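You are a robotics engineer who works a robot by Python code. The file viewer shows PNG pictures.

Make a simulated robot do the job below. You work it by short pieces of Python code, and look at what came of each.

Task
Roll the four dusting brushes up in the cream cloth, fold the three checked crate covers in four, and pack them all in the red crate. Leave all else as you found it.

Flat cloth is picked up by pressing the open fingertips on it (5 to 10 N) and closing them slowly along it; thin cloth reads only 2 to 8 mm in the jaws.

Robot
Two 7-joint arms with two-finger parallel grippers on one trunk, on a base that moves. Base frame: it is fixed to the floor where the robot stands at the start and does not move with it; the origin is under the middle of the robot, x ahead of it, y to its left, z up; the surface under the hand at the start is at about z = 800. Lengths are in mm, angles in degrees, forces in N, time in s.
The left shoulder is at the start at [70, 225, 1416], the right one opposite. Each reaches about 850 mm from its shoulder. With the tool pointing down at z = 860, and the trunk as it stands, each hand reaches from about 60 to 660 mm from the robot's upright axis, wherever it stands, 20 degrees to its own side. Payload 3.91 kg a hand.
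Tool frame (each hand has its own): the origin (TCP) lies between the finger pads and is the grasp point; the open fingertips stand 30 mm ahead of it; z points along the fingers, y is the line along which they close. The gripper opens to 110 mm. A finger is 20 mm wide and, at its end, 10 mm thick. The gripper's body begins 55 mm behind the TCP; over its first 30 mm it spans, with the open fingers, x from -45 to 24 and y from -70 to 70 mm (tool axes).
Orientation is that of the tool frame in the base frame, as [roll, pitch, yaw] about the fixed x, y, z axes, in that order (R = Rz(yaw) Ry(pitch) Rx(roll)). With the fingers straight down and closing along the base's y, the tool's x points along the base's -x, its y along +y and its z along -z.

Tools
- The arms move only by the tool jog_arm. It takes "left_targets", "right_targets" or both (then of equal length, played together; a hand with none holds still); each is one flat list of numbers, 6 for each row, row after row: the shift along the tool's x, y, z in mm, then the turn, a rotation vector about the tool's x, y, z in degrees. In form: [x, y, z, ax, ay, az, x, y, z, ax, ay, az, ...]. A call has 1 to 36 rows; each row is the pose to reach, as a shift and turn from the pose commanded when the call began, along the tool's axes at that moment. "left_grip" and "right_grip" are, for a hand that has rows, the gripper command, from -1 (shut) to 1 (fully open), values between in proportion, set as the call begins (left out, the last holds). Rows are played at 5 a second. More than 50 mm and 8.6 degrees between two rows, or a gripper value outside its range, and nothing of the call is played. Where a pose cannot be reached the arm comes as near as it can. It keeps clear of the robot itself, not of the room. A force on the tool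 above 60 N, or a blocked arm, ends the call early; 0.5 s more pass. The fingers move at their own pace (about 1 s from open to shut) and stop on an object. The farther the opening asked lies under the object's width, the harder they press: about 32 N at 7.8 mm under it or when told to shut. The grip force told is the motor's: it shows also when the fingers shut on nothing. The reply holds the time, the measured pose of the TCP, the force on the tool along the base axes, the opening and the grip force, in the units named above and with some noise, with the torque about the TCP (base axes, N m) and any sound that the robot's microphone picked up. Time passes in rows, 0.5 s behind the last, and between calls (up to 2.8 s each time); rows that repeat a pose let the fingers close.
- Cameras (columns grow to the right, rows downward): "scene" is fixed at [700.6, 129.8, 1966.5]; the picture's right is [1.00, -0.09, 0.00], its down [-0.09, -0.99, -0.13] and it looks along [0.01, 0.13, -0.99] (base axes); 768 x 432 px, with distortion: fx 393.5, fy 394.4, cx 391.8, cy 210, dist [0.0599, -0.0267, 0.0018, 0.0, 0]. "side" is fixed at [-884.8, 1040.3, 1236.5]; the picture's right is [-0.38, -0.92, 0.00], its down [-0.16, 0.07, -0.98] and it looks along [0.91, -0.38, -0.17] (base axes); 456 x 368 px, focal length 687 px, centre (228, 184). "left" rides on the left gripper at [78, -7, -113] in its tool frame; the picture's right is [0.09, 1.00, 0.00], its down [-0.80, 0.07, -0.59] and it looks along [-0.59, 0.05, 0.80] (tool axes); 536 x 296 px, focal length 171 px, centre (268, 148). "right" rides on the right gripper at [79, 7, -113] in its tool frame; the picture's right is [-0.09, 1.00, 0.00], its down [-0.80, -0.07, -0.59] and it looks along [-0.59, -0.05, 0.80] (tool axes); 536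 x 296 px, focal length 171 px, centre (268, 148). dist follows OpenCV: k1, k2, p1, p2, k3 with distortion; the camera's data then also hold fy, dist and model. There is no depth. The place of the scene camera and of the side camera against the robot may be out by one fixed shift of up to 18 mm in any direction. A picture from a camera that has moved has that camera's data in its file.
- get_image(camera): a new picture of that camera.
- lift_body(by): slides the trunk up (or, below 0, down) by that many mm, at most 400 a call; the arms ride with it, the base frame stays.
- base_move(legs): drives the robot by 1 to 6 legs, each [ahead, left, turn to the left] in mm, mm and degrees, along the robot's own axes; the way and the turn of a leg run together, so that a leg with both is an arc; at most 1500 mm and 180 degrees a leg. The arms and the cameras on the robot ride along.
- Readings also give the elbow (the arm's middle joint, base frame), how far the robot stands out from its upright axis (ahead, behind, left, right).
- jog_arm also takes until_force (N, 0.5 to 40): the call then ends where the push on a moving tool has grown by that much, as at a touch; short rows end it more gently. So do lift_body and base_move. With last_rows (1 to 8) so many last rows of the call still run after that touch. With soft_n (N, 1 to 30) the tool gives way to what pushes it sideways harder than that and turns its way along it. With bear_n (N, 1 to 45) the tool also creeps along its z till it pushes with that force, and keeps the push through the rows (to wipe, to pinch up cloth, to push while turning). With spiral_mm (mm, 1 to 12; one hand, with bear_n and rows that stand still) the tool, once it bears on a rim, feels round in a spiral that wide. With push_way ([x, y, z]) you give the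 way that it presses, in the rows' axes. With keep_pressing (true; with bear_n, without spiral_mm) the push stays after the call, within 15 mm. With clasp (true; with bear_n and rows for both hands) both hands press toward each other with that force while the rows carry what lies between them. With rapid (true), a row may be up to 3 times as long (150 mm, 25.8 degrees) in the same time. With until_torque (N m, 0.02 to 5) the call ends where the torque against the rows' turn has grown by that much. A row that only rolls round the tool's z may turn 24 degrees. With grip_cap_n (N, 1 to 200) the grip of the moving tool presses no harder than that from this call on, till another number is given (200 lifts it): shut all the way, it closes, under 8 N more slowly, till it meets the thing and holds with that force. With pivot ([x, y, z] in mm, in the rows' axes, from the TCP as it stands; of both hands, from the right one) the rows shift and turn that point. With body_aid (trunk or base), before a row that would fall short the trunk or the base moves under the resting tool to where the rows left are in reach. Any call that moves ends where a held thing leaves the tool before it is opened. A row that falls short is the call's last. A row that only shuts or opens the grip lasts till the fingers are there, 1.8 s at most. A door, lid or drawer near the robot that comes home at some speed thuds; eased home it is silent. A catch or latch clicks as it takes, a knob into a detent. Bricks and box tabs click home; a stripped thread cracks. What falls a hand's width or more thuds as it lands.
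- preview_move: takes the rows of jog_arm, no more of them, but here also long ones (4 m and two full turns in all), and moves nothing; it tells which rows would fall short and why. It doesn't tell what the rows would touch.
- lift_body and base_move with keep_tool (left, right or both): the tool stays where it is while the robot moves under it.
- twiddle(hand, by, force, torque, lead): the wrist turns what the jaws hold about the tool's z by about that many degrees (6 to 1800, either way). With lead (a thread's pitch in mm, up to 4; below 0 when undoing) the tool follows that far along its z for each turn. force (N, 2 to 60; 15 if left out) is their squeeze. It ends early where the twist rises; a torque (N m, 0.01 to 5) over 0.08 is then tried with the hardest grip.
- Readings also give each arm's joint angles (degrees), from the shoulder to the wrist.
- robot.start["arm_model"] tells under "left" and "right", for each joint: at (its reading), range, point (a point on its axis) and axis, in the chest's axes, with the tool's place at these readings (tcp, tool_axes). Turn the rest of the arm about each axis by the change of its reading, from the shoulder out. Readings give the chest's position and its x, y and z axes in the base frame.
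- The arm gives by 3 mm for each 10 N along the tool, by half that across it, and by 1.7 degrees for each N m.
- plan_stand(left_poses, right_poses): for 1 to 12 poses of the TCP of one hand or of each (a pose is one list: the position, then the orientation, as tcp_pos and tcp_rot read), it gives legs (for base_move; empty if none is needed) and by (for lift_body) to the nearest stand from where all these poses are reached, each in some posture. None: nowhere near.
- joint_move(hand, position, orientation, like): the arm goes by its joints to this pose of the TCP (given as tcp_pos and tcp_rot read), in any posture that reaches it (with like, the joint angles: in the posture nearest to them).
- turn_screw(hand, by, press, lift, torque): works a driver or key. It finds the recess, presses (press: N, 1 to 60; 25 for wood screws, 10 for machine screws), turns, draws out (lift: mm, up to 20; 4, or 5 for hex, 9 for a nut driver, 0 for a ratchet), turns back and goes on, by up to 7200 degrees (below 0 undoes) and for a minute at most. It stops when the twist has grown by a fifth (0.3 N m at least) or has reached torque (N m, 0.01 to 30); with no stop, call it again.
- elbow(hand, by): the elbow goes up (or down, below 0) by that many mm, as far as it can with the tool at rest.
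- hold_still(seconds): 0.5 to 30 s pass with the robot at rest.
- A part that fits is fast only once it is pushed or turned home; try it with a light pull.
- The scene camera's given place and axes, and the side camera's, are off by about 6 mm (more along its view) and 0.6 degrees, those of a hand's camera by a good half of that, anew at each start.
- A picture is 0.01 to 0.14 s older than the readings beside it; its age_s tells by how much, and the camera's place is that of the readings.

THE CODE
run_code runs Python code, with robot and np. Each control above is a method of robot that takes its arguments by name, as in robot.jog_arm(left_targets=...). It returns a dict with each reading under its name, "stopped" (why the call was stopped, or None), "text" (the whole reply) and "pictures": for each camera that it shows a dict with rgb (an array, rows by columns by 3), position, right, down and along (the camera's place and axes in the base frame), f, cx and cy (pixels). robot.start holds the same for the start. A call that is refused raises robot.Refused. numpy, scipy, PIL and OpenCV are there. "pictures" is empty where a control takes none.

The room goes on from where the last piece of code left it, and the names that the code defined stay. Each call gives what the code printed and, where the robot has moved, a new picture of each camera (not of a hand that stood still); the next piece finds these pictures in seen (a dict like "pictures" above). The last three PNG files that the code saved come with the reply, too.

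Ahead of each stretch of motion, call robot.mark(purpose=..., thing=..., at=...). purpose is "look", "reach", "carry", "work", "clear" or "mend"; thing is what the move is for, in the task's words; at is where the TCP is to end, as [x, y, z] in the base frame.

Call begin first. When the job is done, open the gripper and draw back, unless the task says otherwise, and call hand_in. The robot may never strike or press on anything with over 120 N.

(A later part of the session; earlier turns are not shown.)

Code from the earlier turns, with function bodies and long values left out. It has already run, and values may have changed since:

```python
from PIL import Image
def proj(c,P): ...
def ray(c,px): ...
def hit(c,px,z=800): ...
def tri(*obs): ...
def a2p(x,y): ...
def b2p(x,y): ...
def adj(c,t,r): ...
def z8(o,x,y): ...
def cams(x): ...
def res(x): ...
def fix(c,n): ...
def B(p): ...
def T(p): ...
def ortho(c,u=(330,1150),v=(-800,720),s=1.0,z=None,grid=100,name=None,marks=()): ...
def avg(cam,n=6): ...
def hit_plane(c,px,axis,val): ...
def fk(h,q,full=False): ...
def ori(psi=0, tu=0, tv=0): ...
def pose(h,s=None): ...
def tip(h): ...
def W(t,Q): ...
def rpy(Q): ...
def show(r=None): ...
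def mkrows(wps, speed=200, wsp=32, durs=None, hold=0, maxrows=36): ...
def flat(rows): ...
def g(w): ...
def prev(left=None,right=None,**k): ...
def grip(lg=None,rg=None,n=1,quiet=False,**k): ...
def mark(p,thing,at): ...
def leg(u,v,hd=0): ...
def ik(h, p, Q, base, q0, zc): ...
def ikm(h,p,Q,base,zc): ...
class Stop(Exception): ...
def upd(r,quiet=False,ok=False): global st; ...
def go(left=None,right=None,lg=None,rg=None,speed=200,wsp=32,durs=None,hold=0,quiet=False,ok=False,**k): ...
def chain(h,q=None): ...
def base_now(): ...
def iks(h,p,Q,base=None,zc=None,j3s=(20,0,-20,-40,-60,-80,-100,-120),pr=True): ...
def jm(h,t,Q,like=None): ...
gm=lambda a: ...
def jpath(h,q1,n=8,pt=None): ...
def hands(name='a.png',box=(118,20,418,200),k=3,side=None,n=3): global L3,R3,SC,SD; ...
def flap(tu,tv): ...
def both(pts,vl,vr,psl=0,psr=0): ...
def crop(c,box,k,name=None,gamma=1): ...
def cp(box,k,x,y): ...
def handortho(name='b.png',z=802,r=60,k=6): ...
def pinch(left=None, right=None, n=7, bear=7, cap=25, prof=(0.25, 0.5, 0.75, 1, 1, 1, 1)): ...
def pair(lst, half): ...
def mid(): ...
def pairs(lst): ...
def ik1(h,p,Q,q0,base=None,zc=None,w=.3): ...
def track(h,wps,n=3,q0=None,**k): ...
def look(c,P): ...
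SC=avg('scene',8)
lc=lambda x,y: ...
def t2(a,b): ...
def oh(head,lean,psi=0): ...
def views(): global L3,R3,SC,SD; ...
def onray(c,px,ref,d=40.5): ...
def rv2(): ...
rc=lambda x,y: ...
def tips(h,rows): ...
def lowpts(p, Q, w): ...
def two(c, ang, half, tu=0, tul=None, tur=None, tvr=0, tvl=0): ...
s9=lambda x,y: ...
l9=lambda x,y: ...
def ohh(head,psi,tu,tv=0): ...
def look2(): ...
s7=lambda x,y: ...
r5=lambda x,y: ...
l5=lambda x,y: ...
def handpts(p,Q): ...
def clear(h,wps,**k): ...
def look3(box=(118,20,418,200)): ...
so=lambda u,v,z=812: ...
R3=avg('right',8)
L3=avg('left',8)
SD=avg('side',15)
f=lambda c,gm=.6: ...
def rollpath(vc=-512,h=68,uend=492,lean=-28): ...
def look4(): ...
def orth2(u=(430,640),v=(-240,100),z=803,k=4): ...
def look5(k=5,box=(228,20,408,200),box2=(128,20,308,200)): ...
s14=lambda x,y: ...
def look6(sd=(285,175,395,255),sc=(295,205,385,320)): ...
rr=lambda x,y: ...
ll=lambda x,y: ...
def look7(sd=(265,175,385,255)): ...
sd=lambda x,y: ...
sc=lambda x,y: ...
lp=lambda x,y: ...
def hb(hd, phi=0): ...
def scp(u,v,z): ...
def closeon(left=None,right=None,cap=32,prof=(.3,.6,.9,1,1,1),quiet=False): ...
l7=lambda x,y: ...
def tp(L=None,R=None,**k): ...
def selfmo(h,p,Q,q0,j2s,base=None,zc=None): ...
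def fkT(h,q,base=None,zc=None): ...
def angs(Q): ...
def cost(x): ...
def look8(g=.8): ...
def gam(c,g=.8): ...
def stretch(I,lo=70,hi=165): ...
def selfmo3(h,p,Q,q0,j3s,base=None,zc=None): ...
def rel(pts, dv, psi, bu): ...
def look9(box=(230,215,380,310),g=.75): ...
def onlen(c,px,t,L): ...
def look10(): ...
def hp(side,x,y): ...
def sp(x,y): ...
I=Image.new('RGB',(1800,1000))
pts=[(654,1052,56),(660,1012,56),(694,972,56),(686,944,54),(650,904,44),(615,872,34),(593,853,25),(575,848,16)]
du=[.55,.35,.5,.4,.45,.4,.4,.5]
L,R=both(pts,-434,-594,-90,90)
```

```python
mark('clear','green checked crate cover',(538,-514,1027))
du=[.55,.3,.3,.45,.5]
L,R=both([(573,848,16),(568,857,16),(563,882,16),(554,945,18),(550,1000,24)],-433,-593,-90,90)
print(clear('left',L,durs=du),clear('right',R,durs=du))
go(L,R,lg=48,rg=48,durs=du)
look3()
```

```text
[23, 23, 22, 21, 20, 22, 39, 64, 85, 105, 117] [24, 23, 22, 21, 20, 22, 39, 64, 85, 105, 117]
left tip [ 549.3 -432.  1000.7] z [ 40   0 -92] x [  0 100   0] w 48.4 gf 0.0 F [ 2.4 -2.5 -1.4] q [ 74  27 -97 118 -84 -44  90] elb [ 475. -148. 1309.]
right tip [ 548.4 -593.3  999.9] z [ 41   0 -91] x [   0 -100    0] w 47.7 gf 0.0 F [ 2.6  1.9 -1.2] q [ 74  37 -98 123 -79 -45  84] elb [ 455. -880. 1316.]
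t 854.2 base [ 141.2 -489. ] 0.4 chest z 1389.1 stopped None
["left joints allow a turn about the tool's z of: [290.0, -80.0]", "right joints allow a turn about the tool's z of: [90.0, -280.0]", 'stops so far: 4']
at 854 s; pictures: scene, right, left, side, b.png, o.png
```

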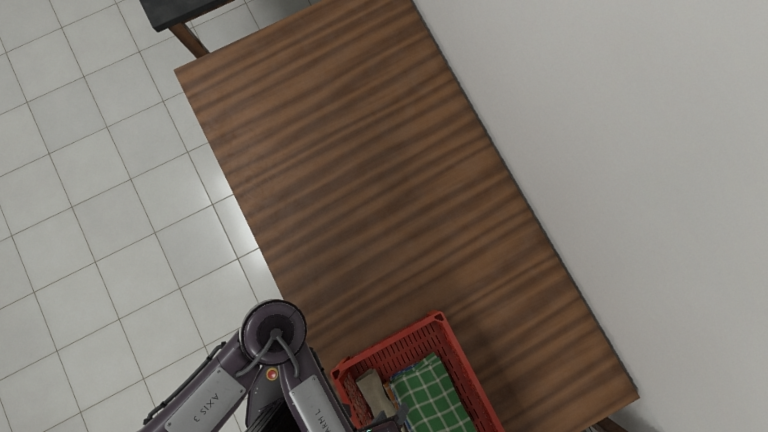

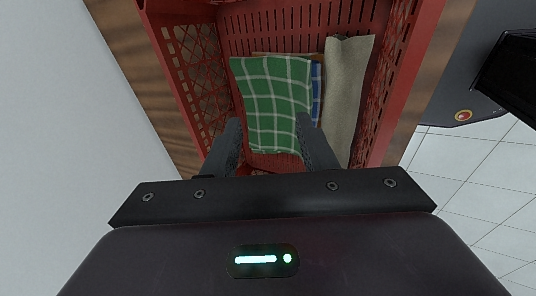

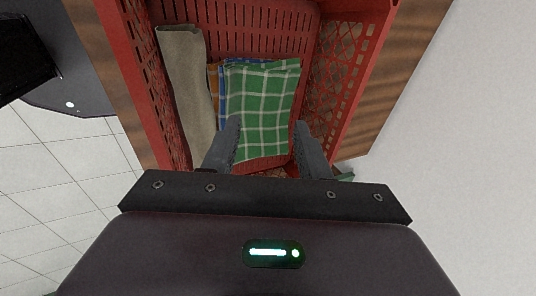

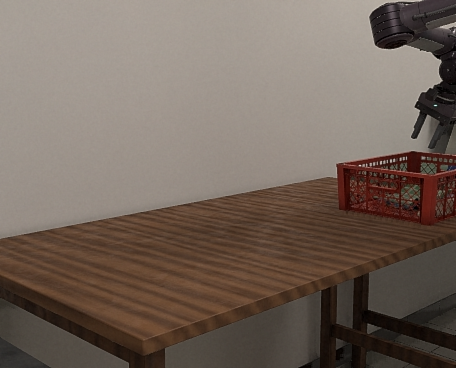

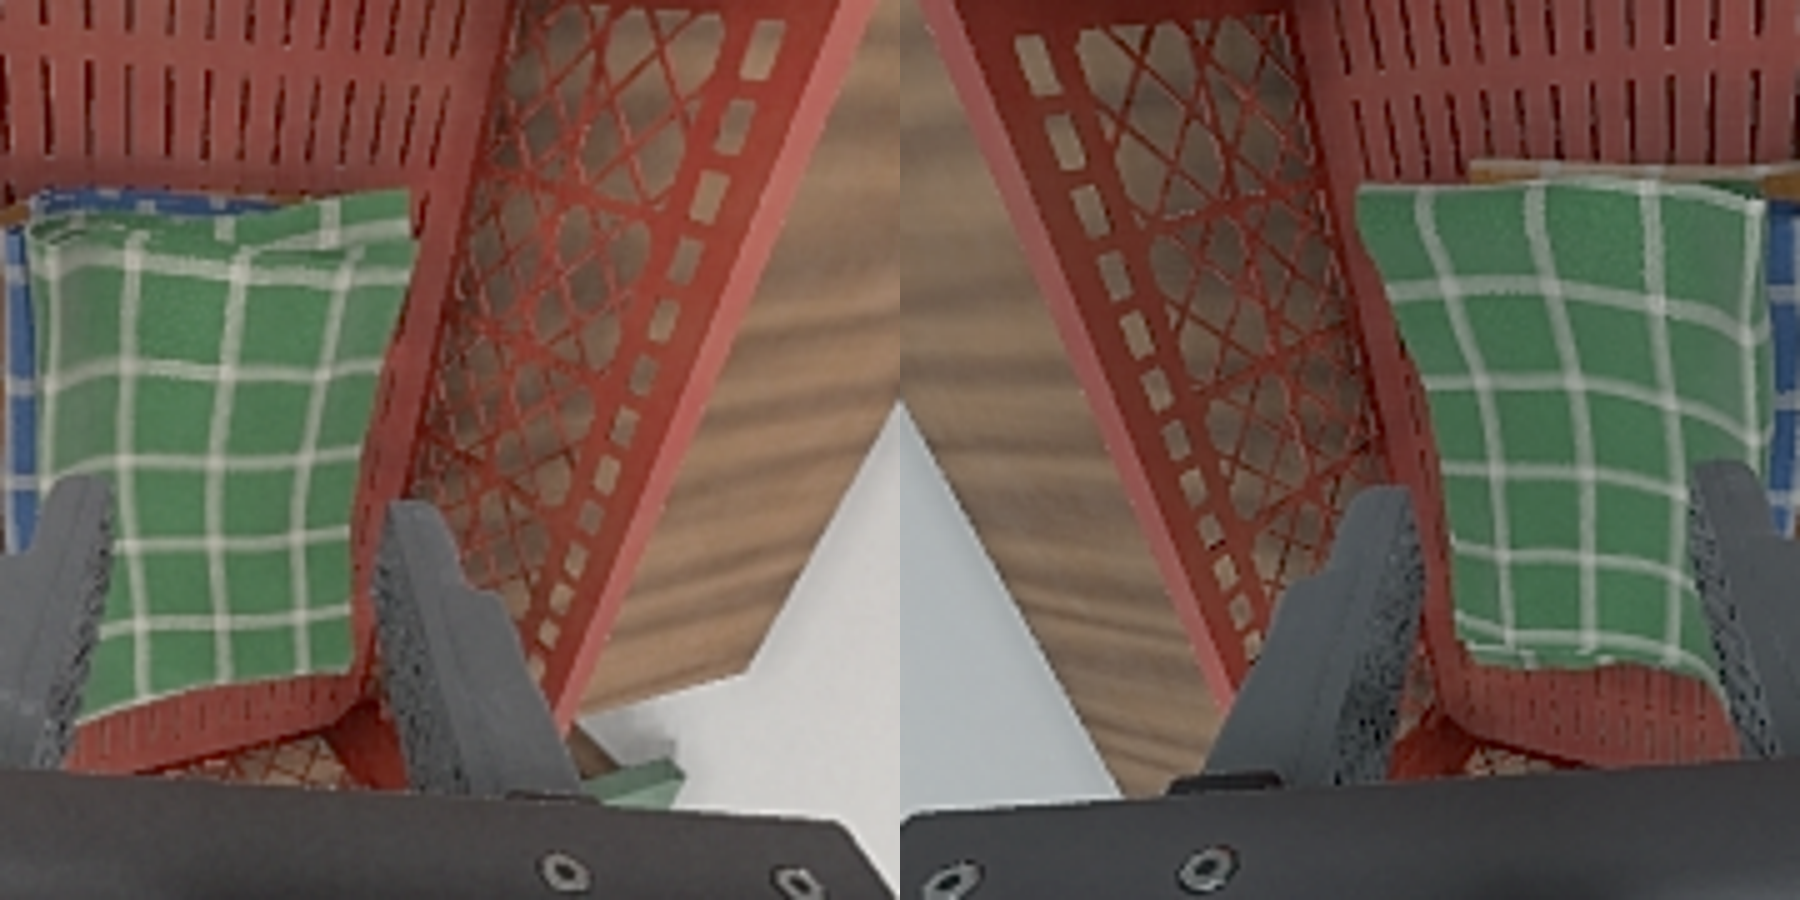

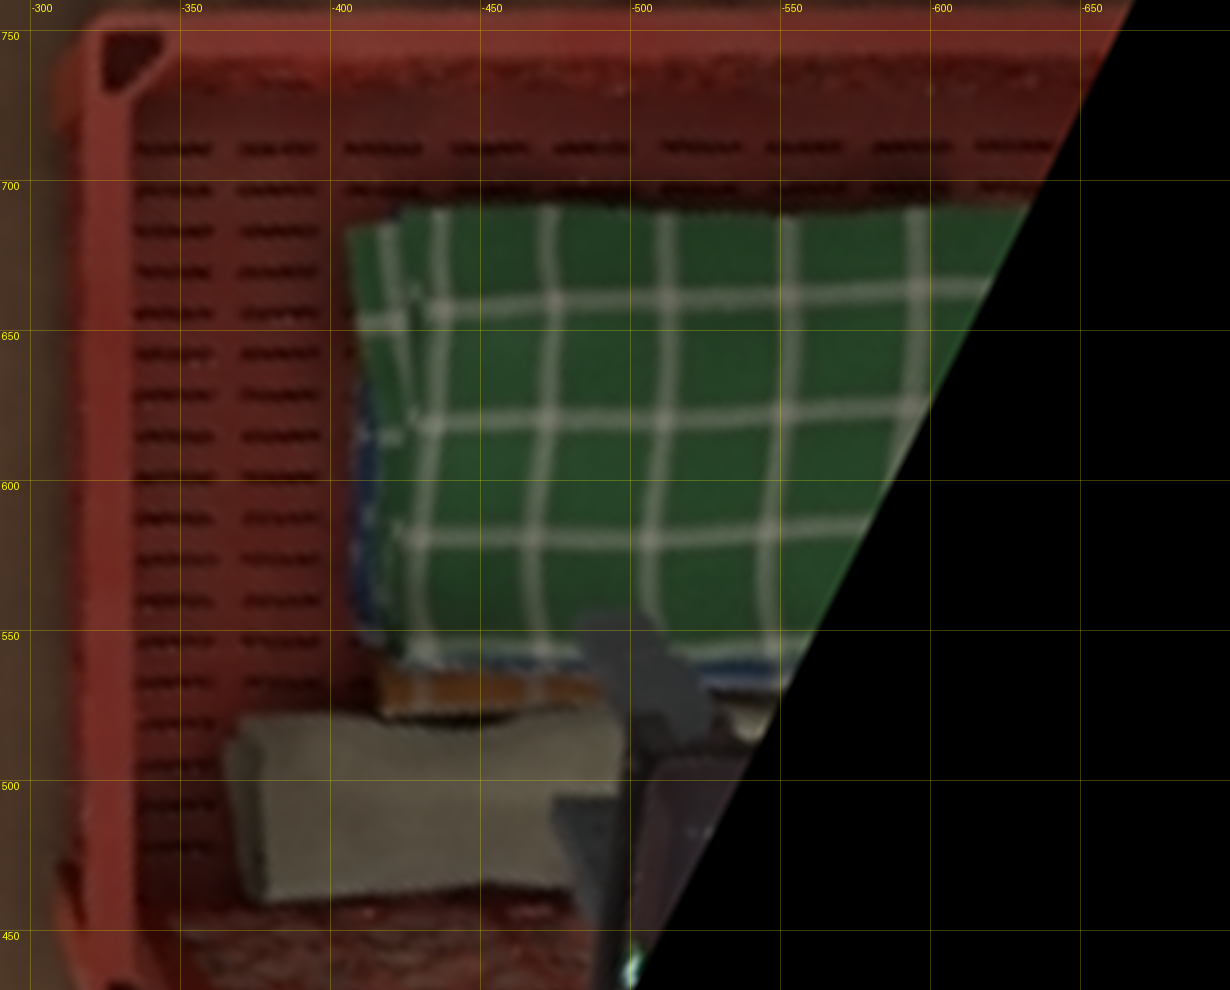

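```python
I=Image.new('RGB',(1800,1000));I.paste(crop(L3,(130,0,310,200),5,None,.7),(0,0));I.paste(crop(R3,(215,0,395,200),5,None,.7),(900,0));I.save('b.png')
s0=robot.start['pictures']['scene']['rgb'];d0=robot.start['pictures']['side']['rgb']
J=Image.new('RGB',(1536,1168))
J.paste(Image.fromarray(s0),(0,0));J.paste(Image.fromarray(SC['rgb'].astype('u1')),(768,0))
J.paste(Image.fromarray(d0).resize((768,620)),(0,432));J.paste(Image.fromarray(SD['rgb'].astype('u1')).resize((768,620)),(768,432))
J.crop((0,0,1536,1052)).save('a.png')
```

```text
at 854 s; pictures: b.png, a.png
```

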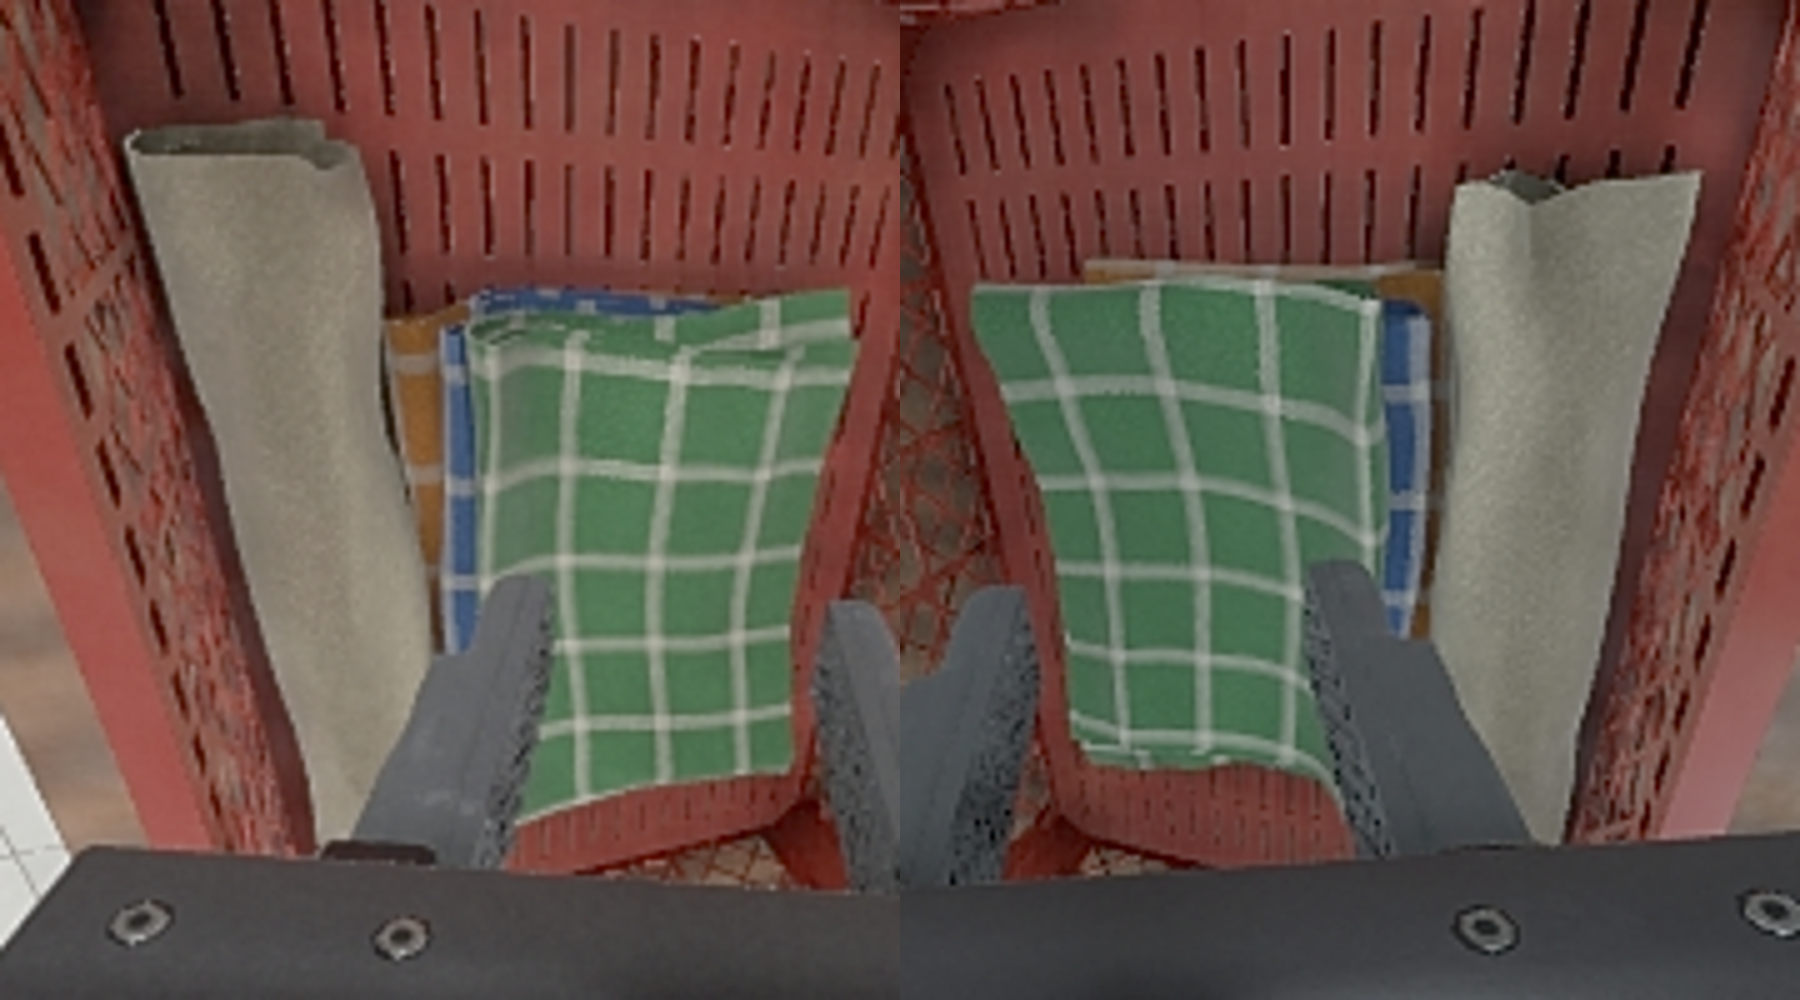

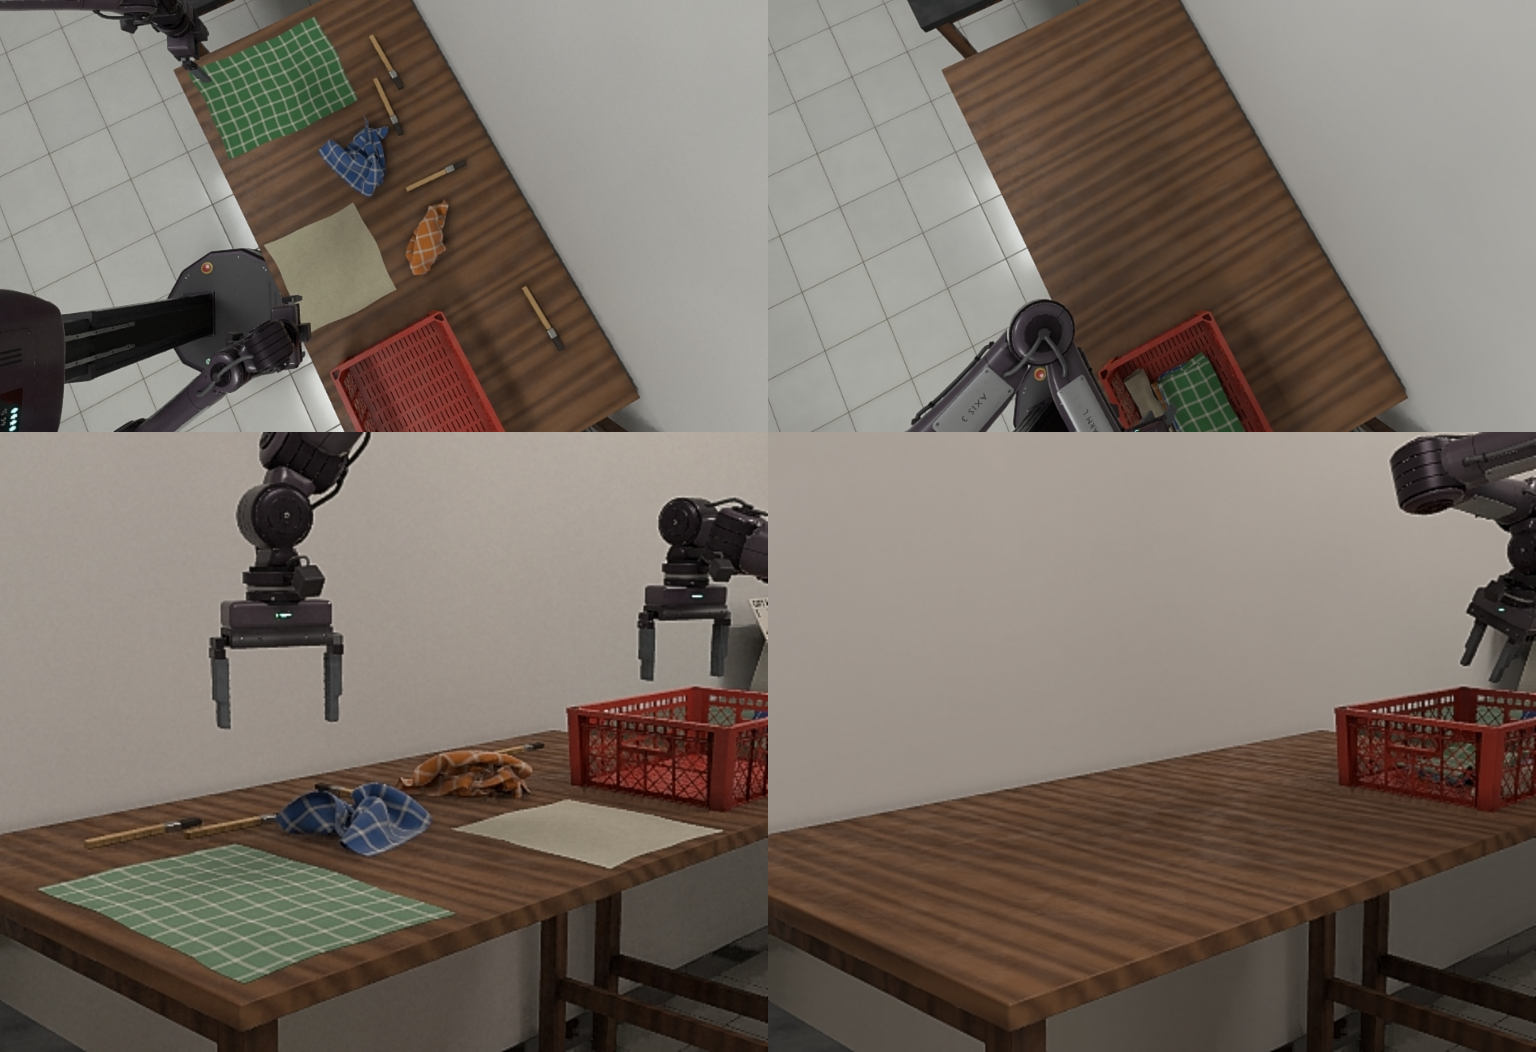

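```python
mark('clear','red crate',(316,-513,1027))
upd(robot.base_move(legs=[[-220,0,0]]))
views()
ortho(SC,(430,760),(-700,-290),3,z=815,grid=50,name='o.png')
I=Image.new('RGB',(1800,1000));I.paste(crop(L3,(250,20,430,220),5,None,.7),(0,0));I.paste(crop(R3,(106,20,286,220),5,None,.7),(900,0));I.save('b.png')
```

```text
left tip [ 325.1 -433.  1001.1] z [ 41   0 -91] x [  0 100   0] w 48.4 gf 0.2 F [ 2.6 -1.3 -1.6] q [ 74  26 -97 118 -85 -44  91] elb [ 253. -151. 1308.]
right tip [ 324.8 -594.  1000.3] z [ 41   1 -91] x [   1 -100    0] w 47.7 gf 0.0 F [ 2.2  1.9 -1.5] q [ 74  37 -98 123 -79 -45  84] elb [ 233. -882. 1316.]
t 856.4 base [ -81.3 -494.7] 0.5 chest z 1389.2 stopped None
['stops so far: 4']
at 856 s; pictures: scene, right, left, side, o.png, b.png
```

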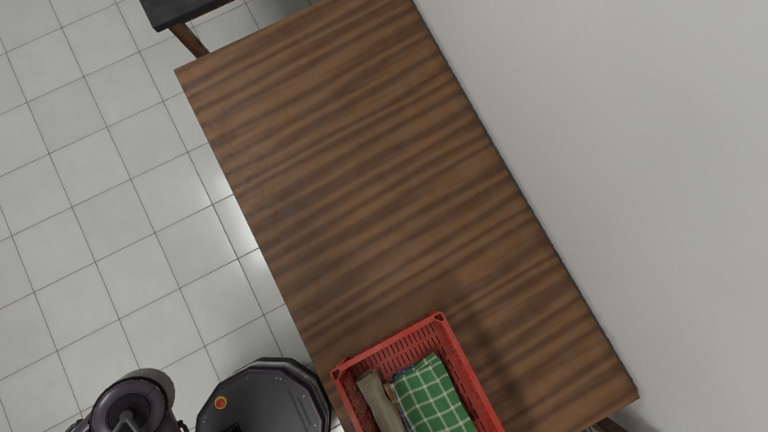

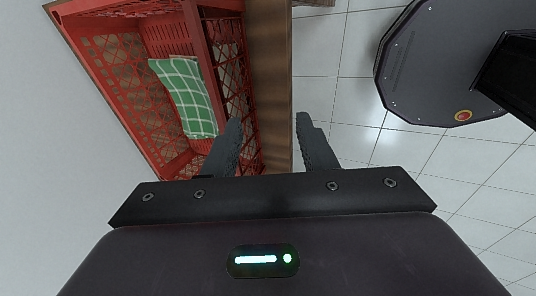

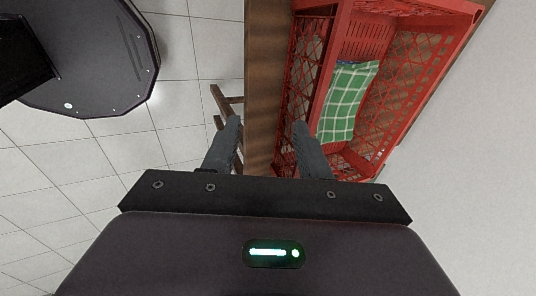

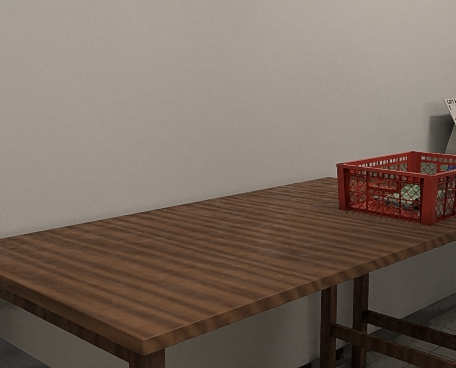

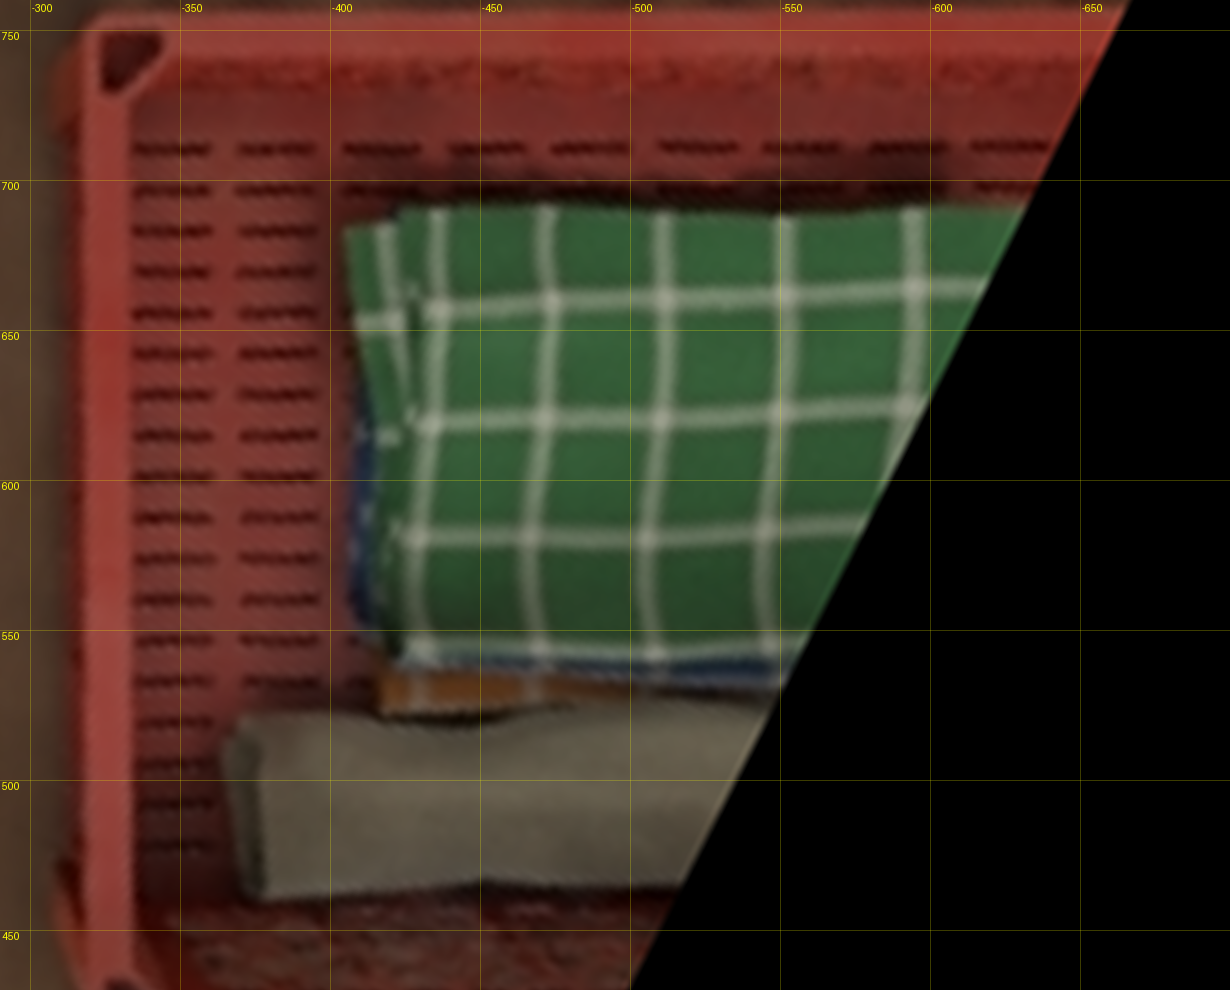

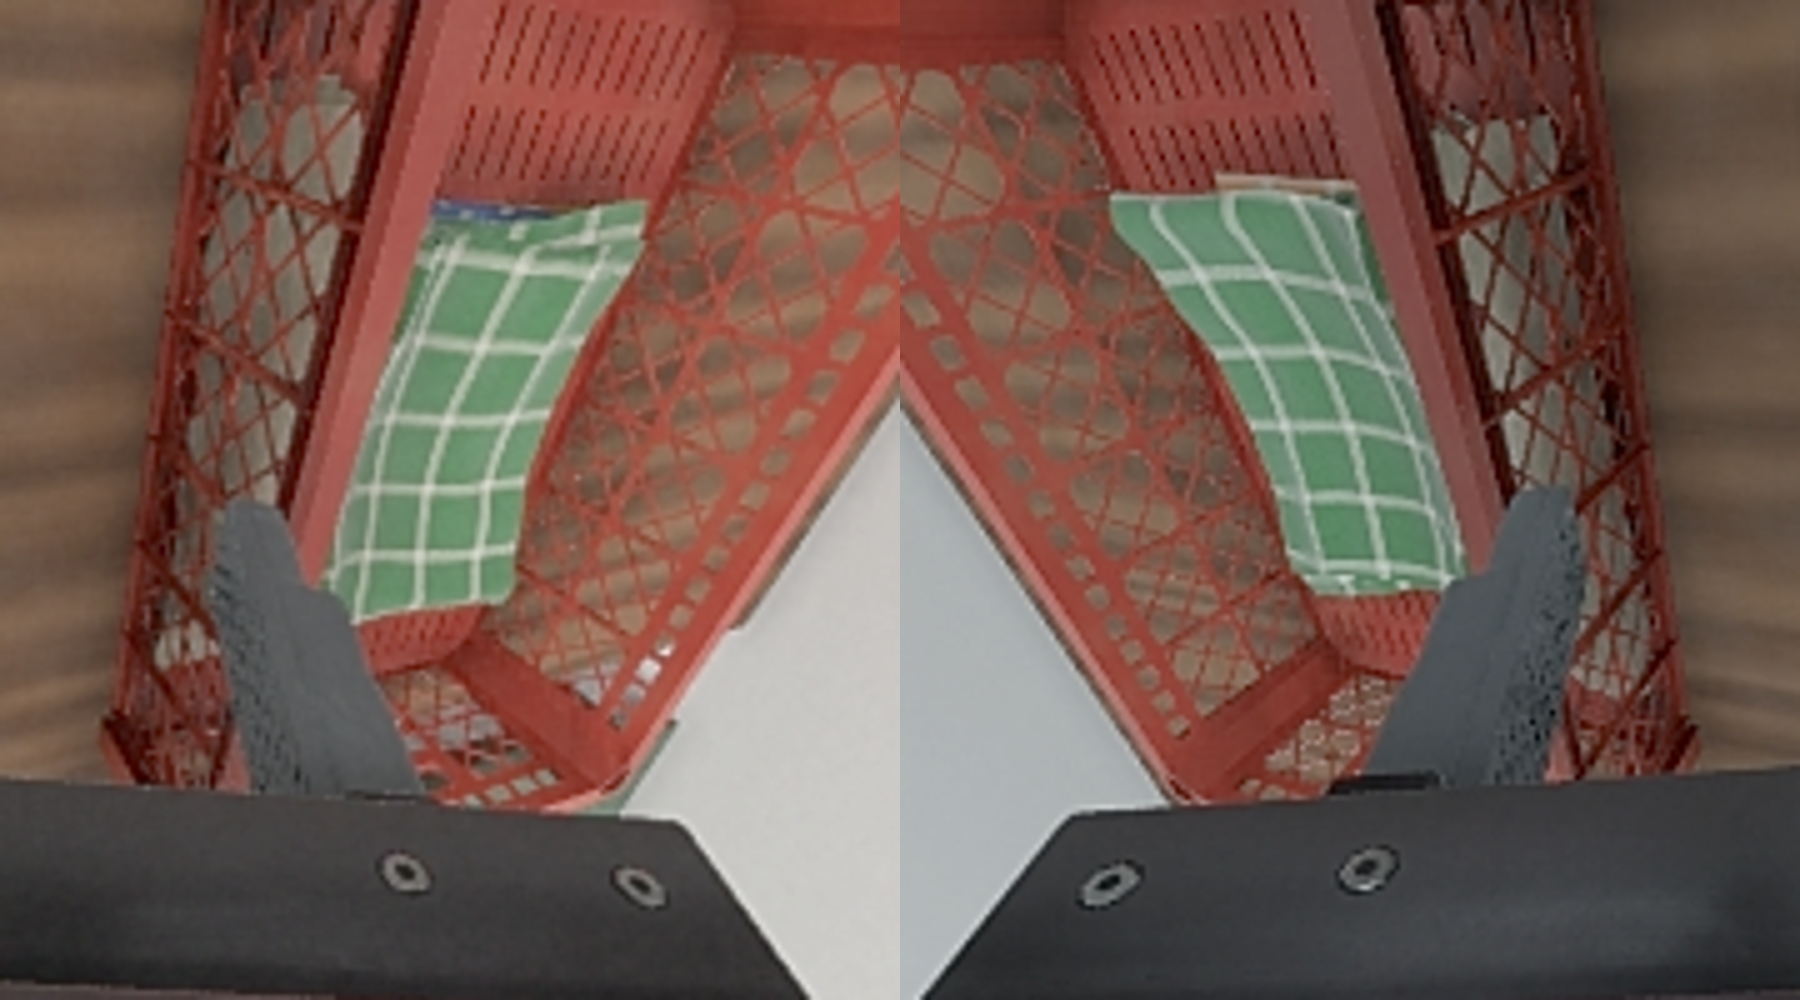

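Request:
hand_in()

```text
Handed in.
```

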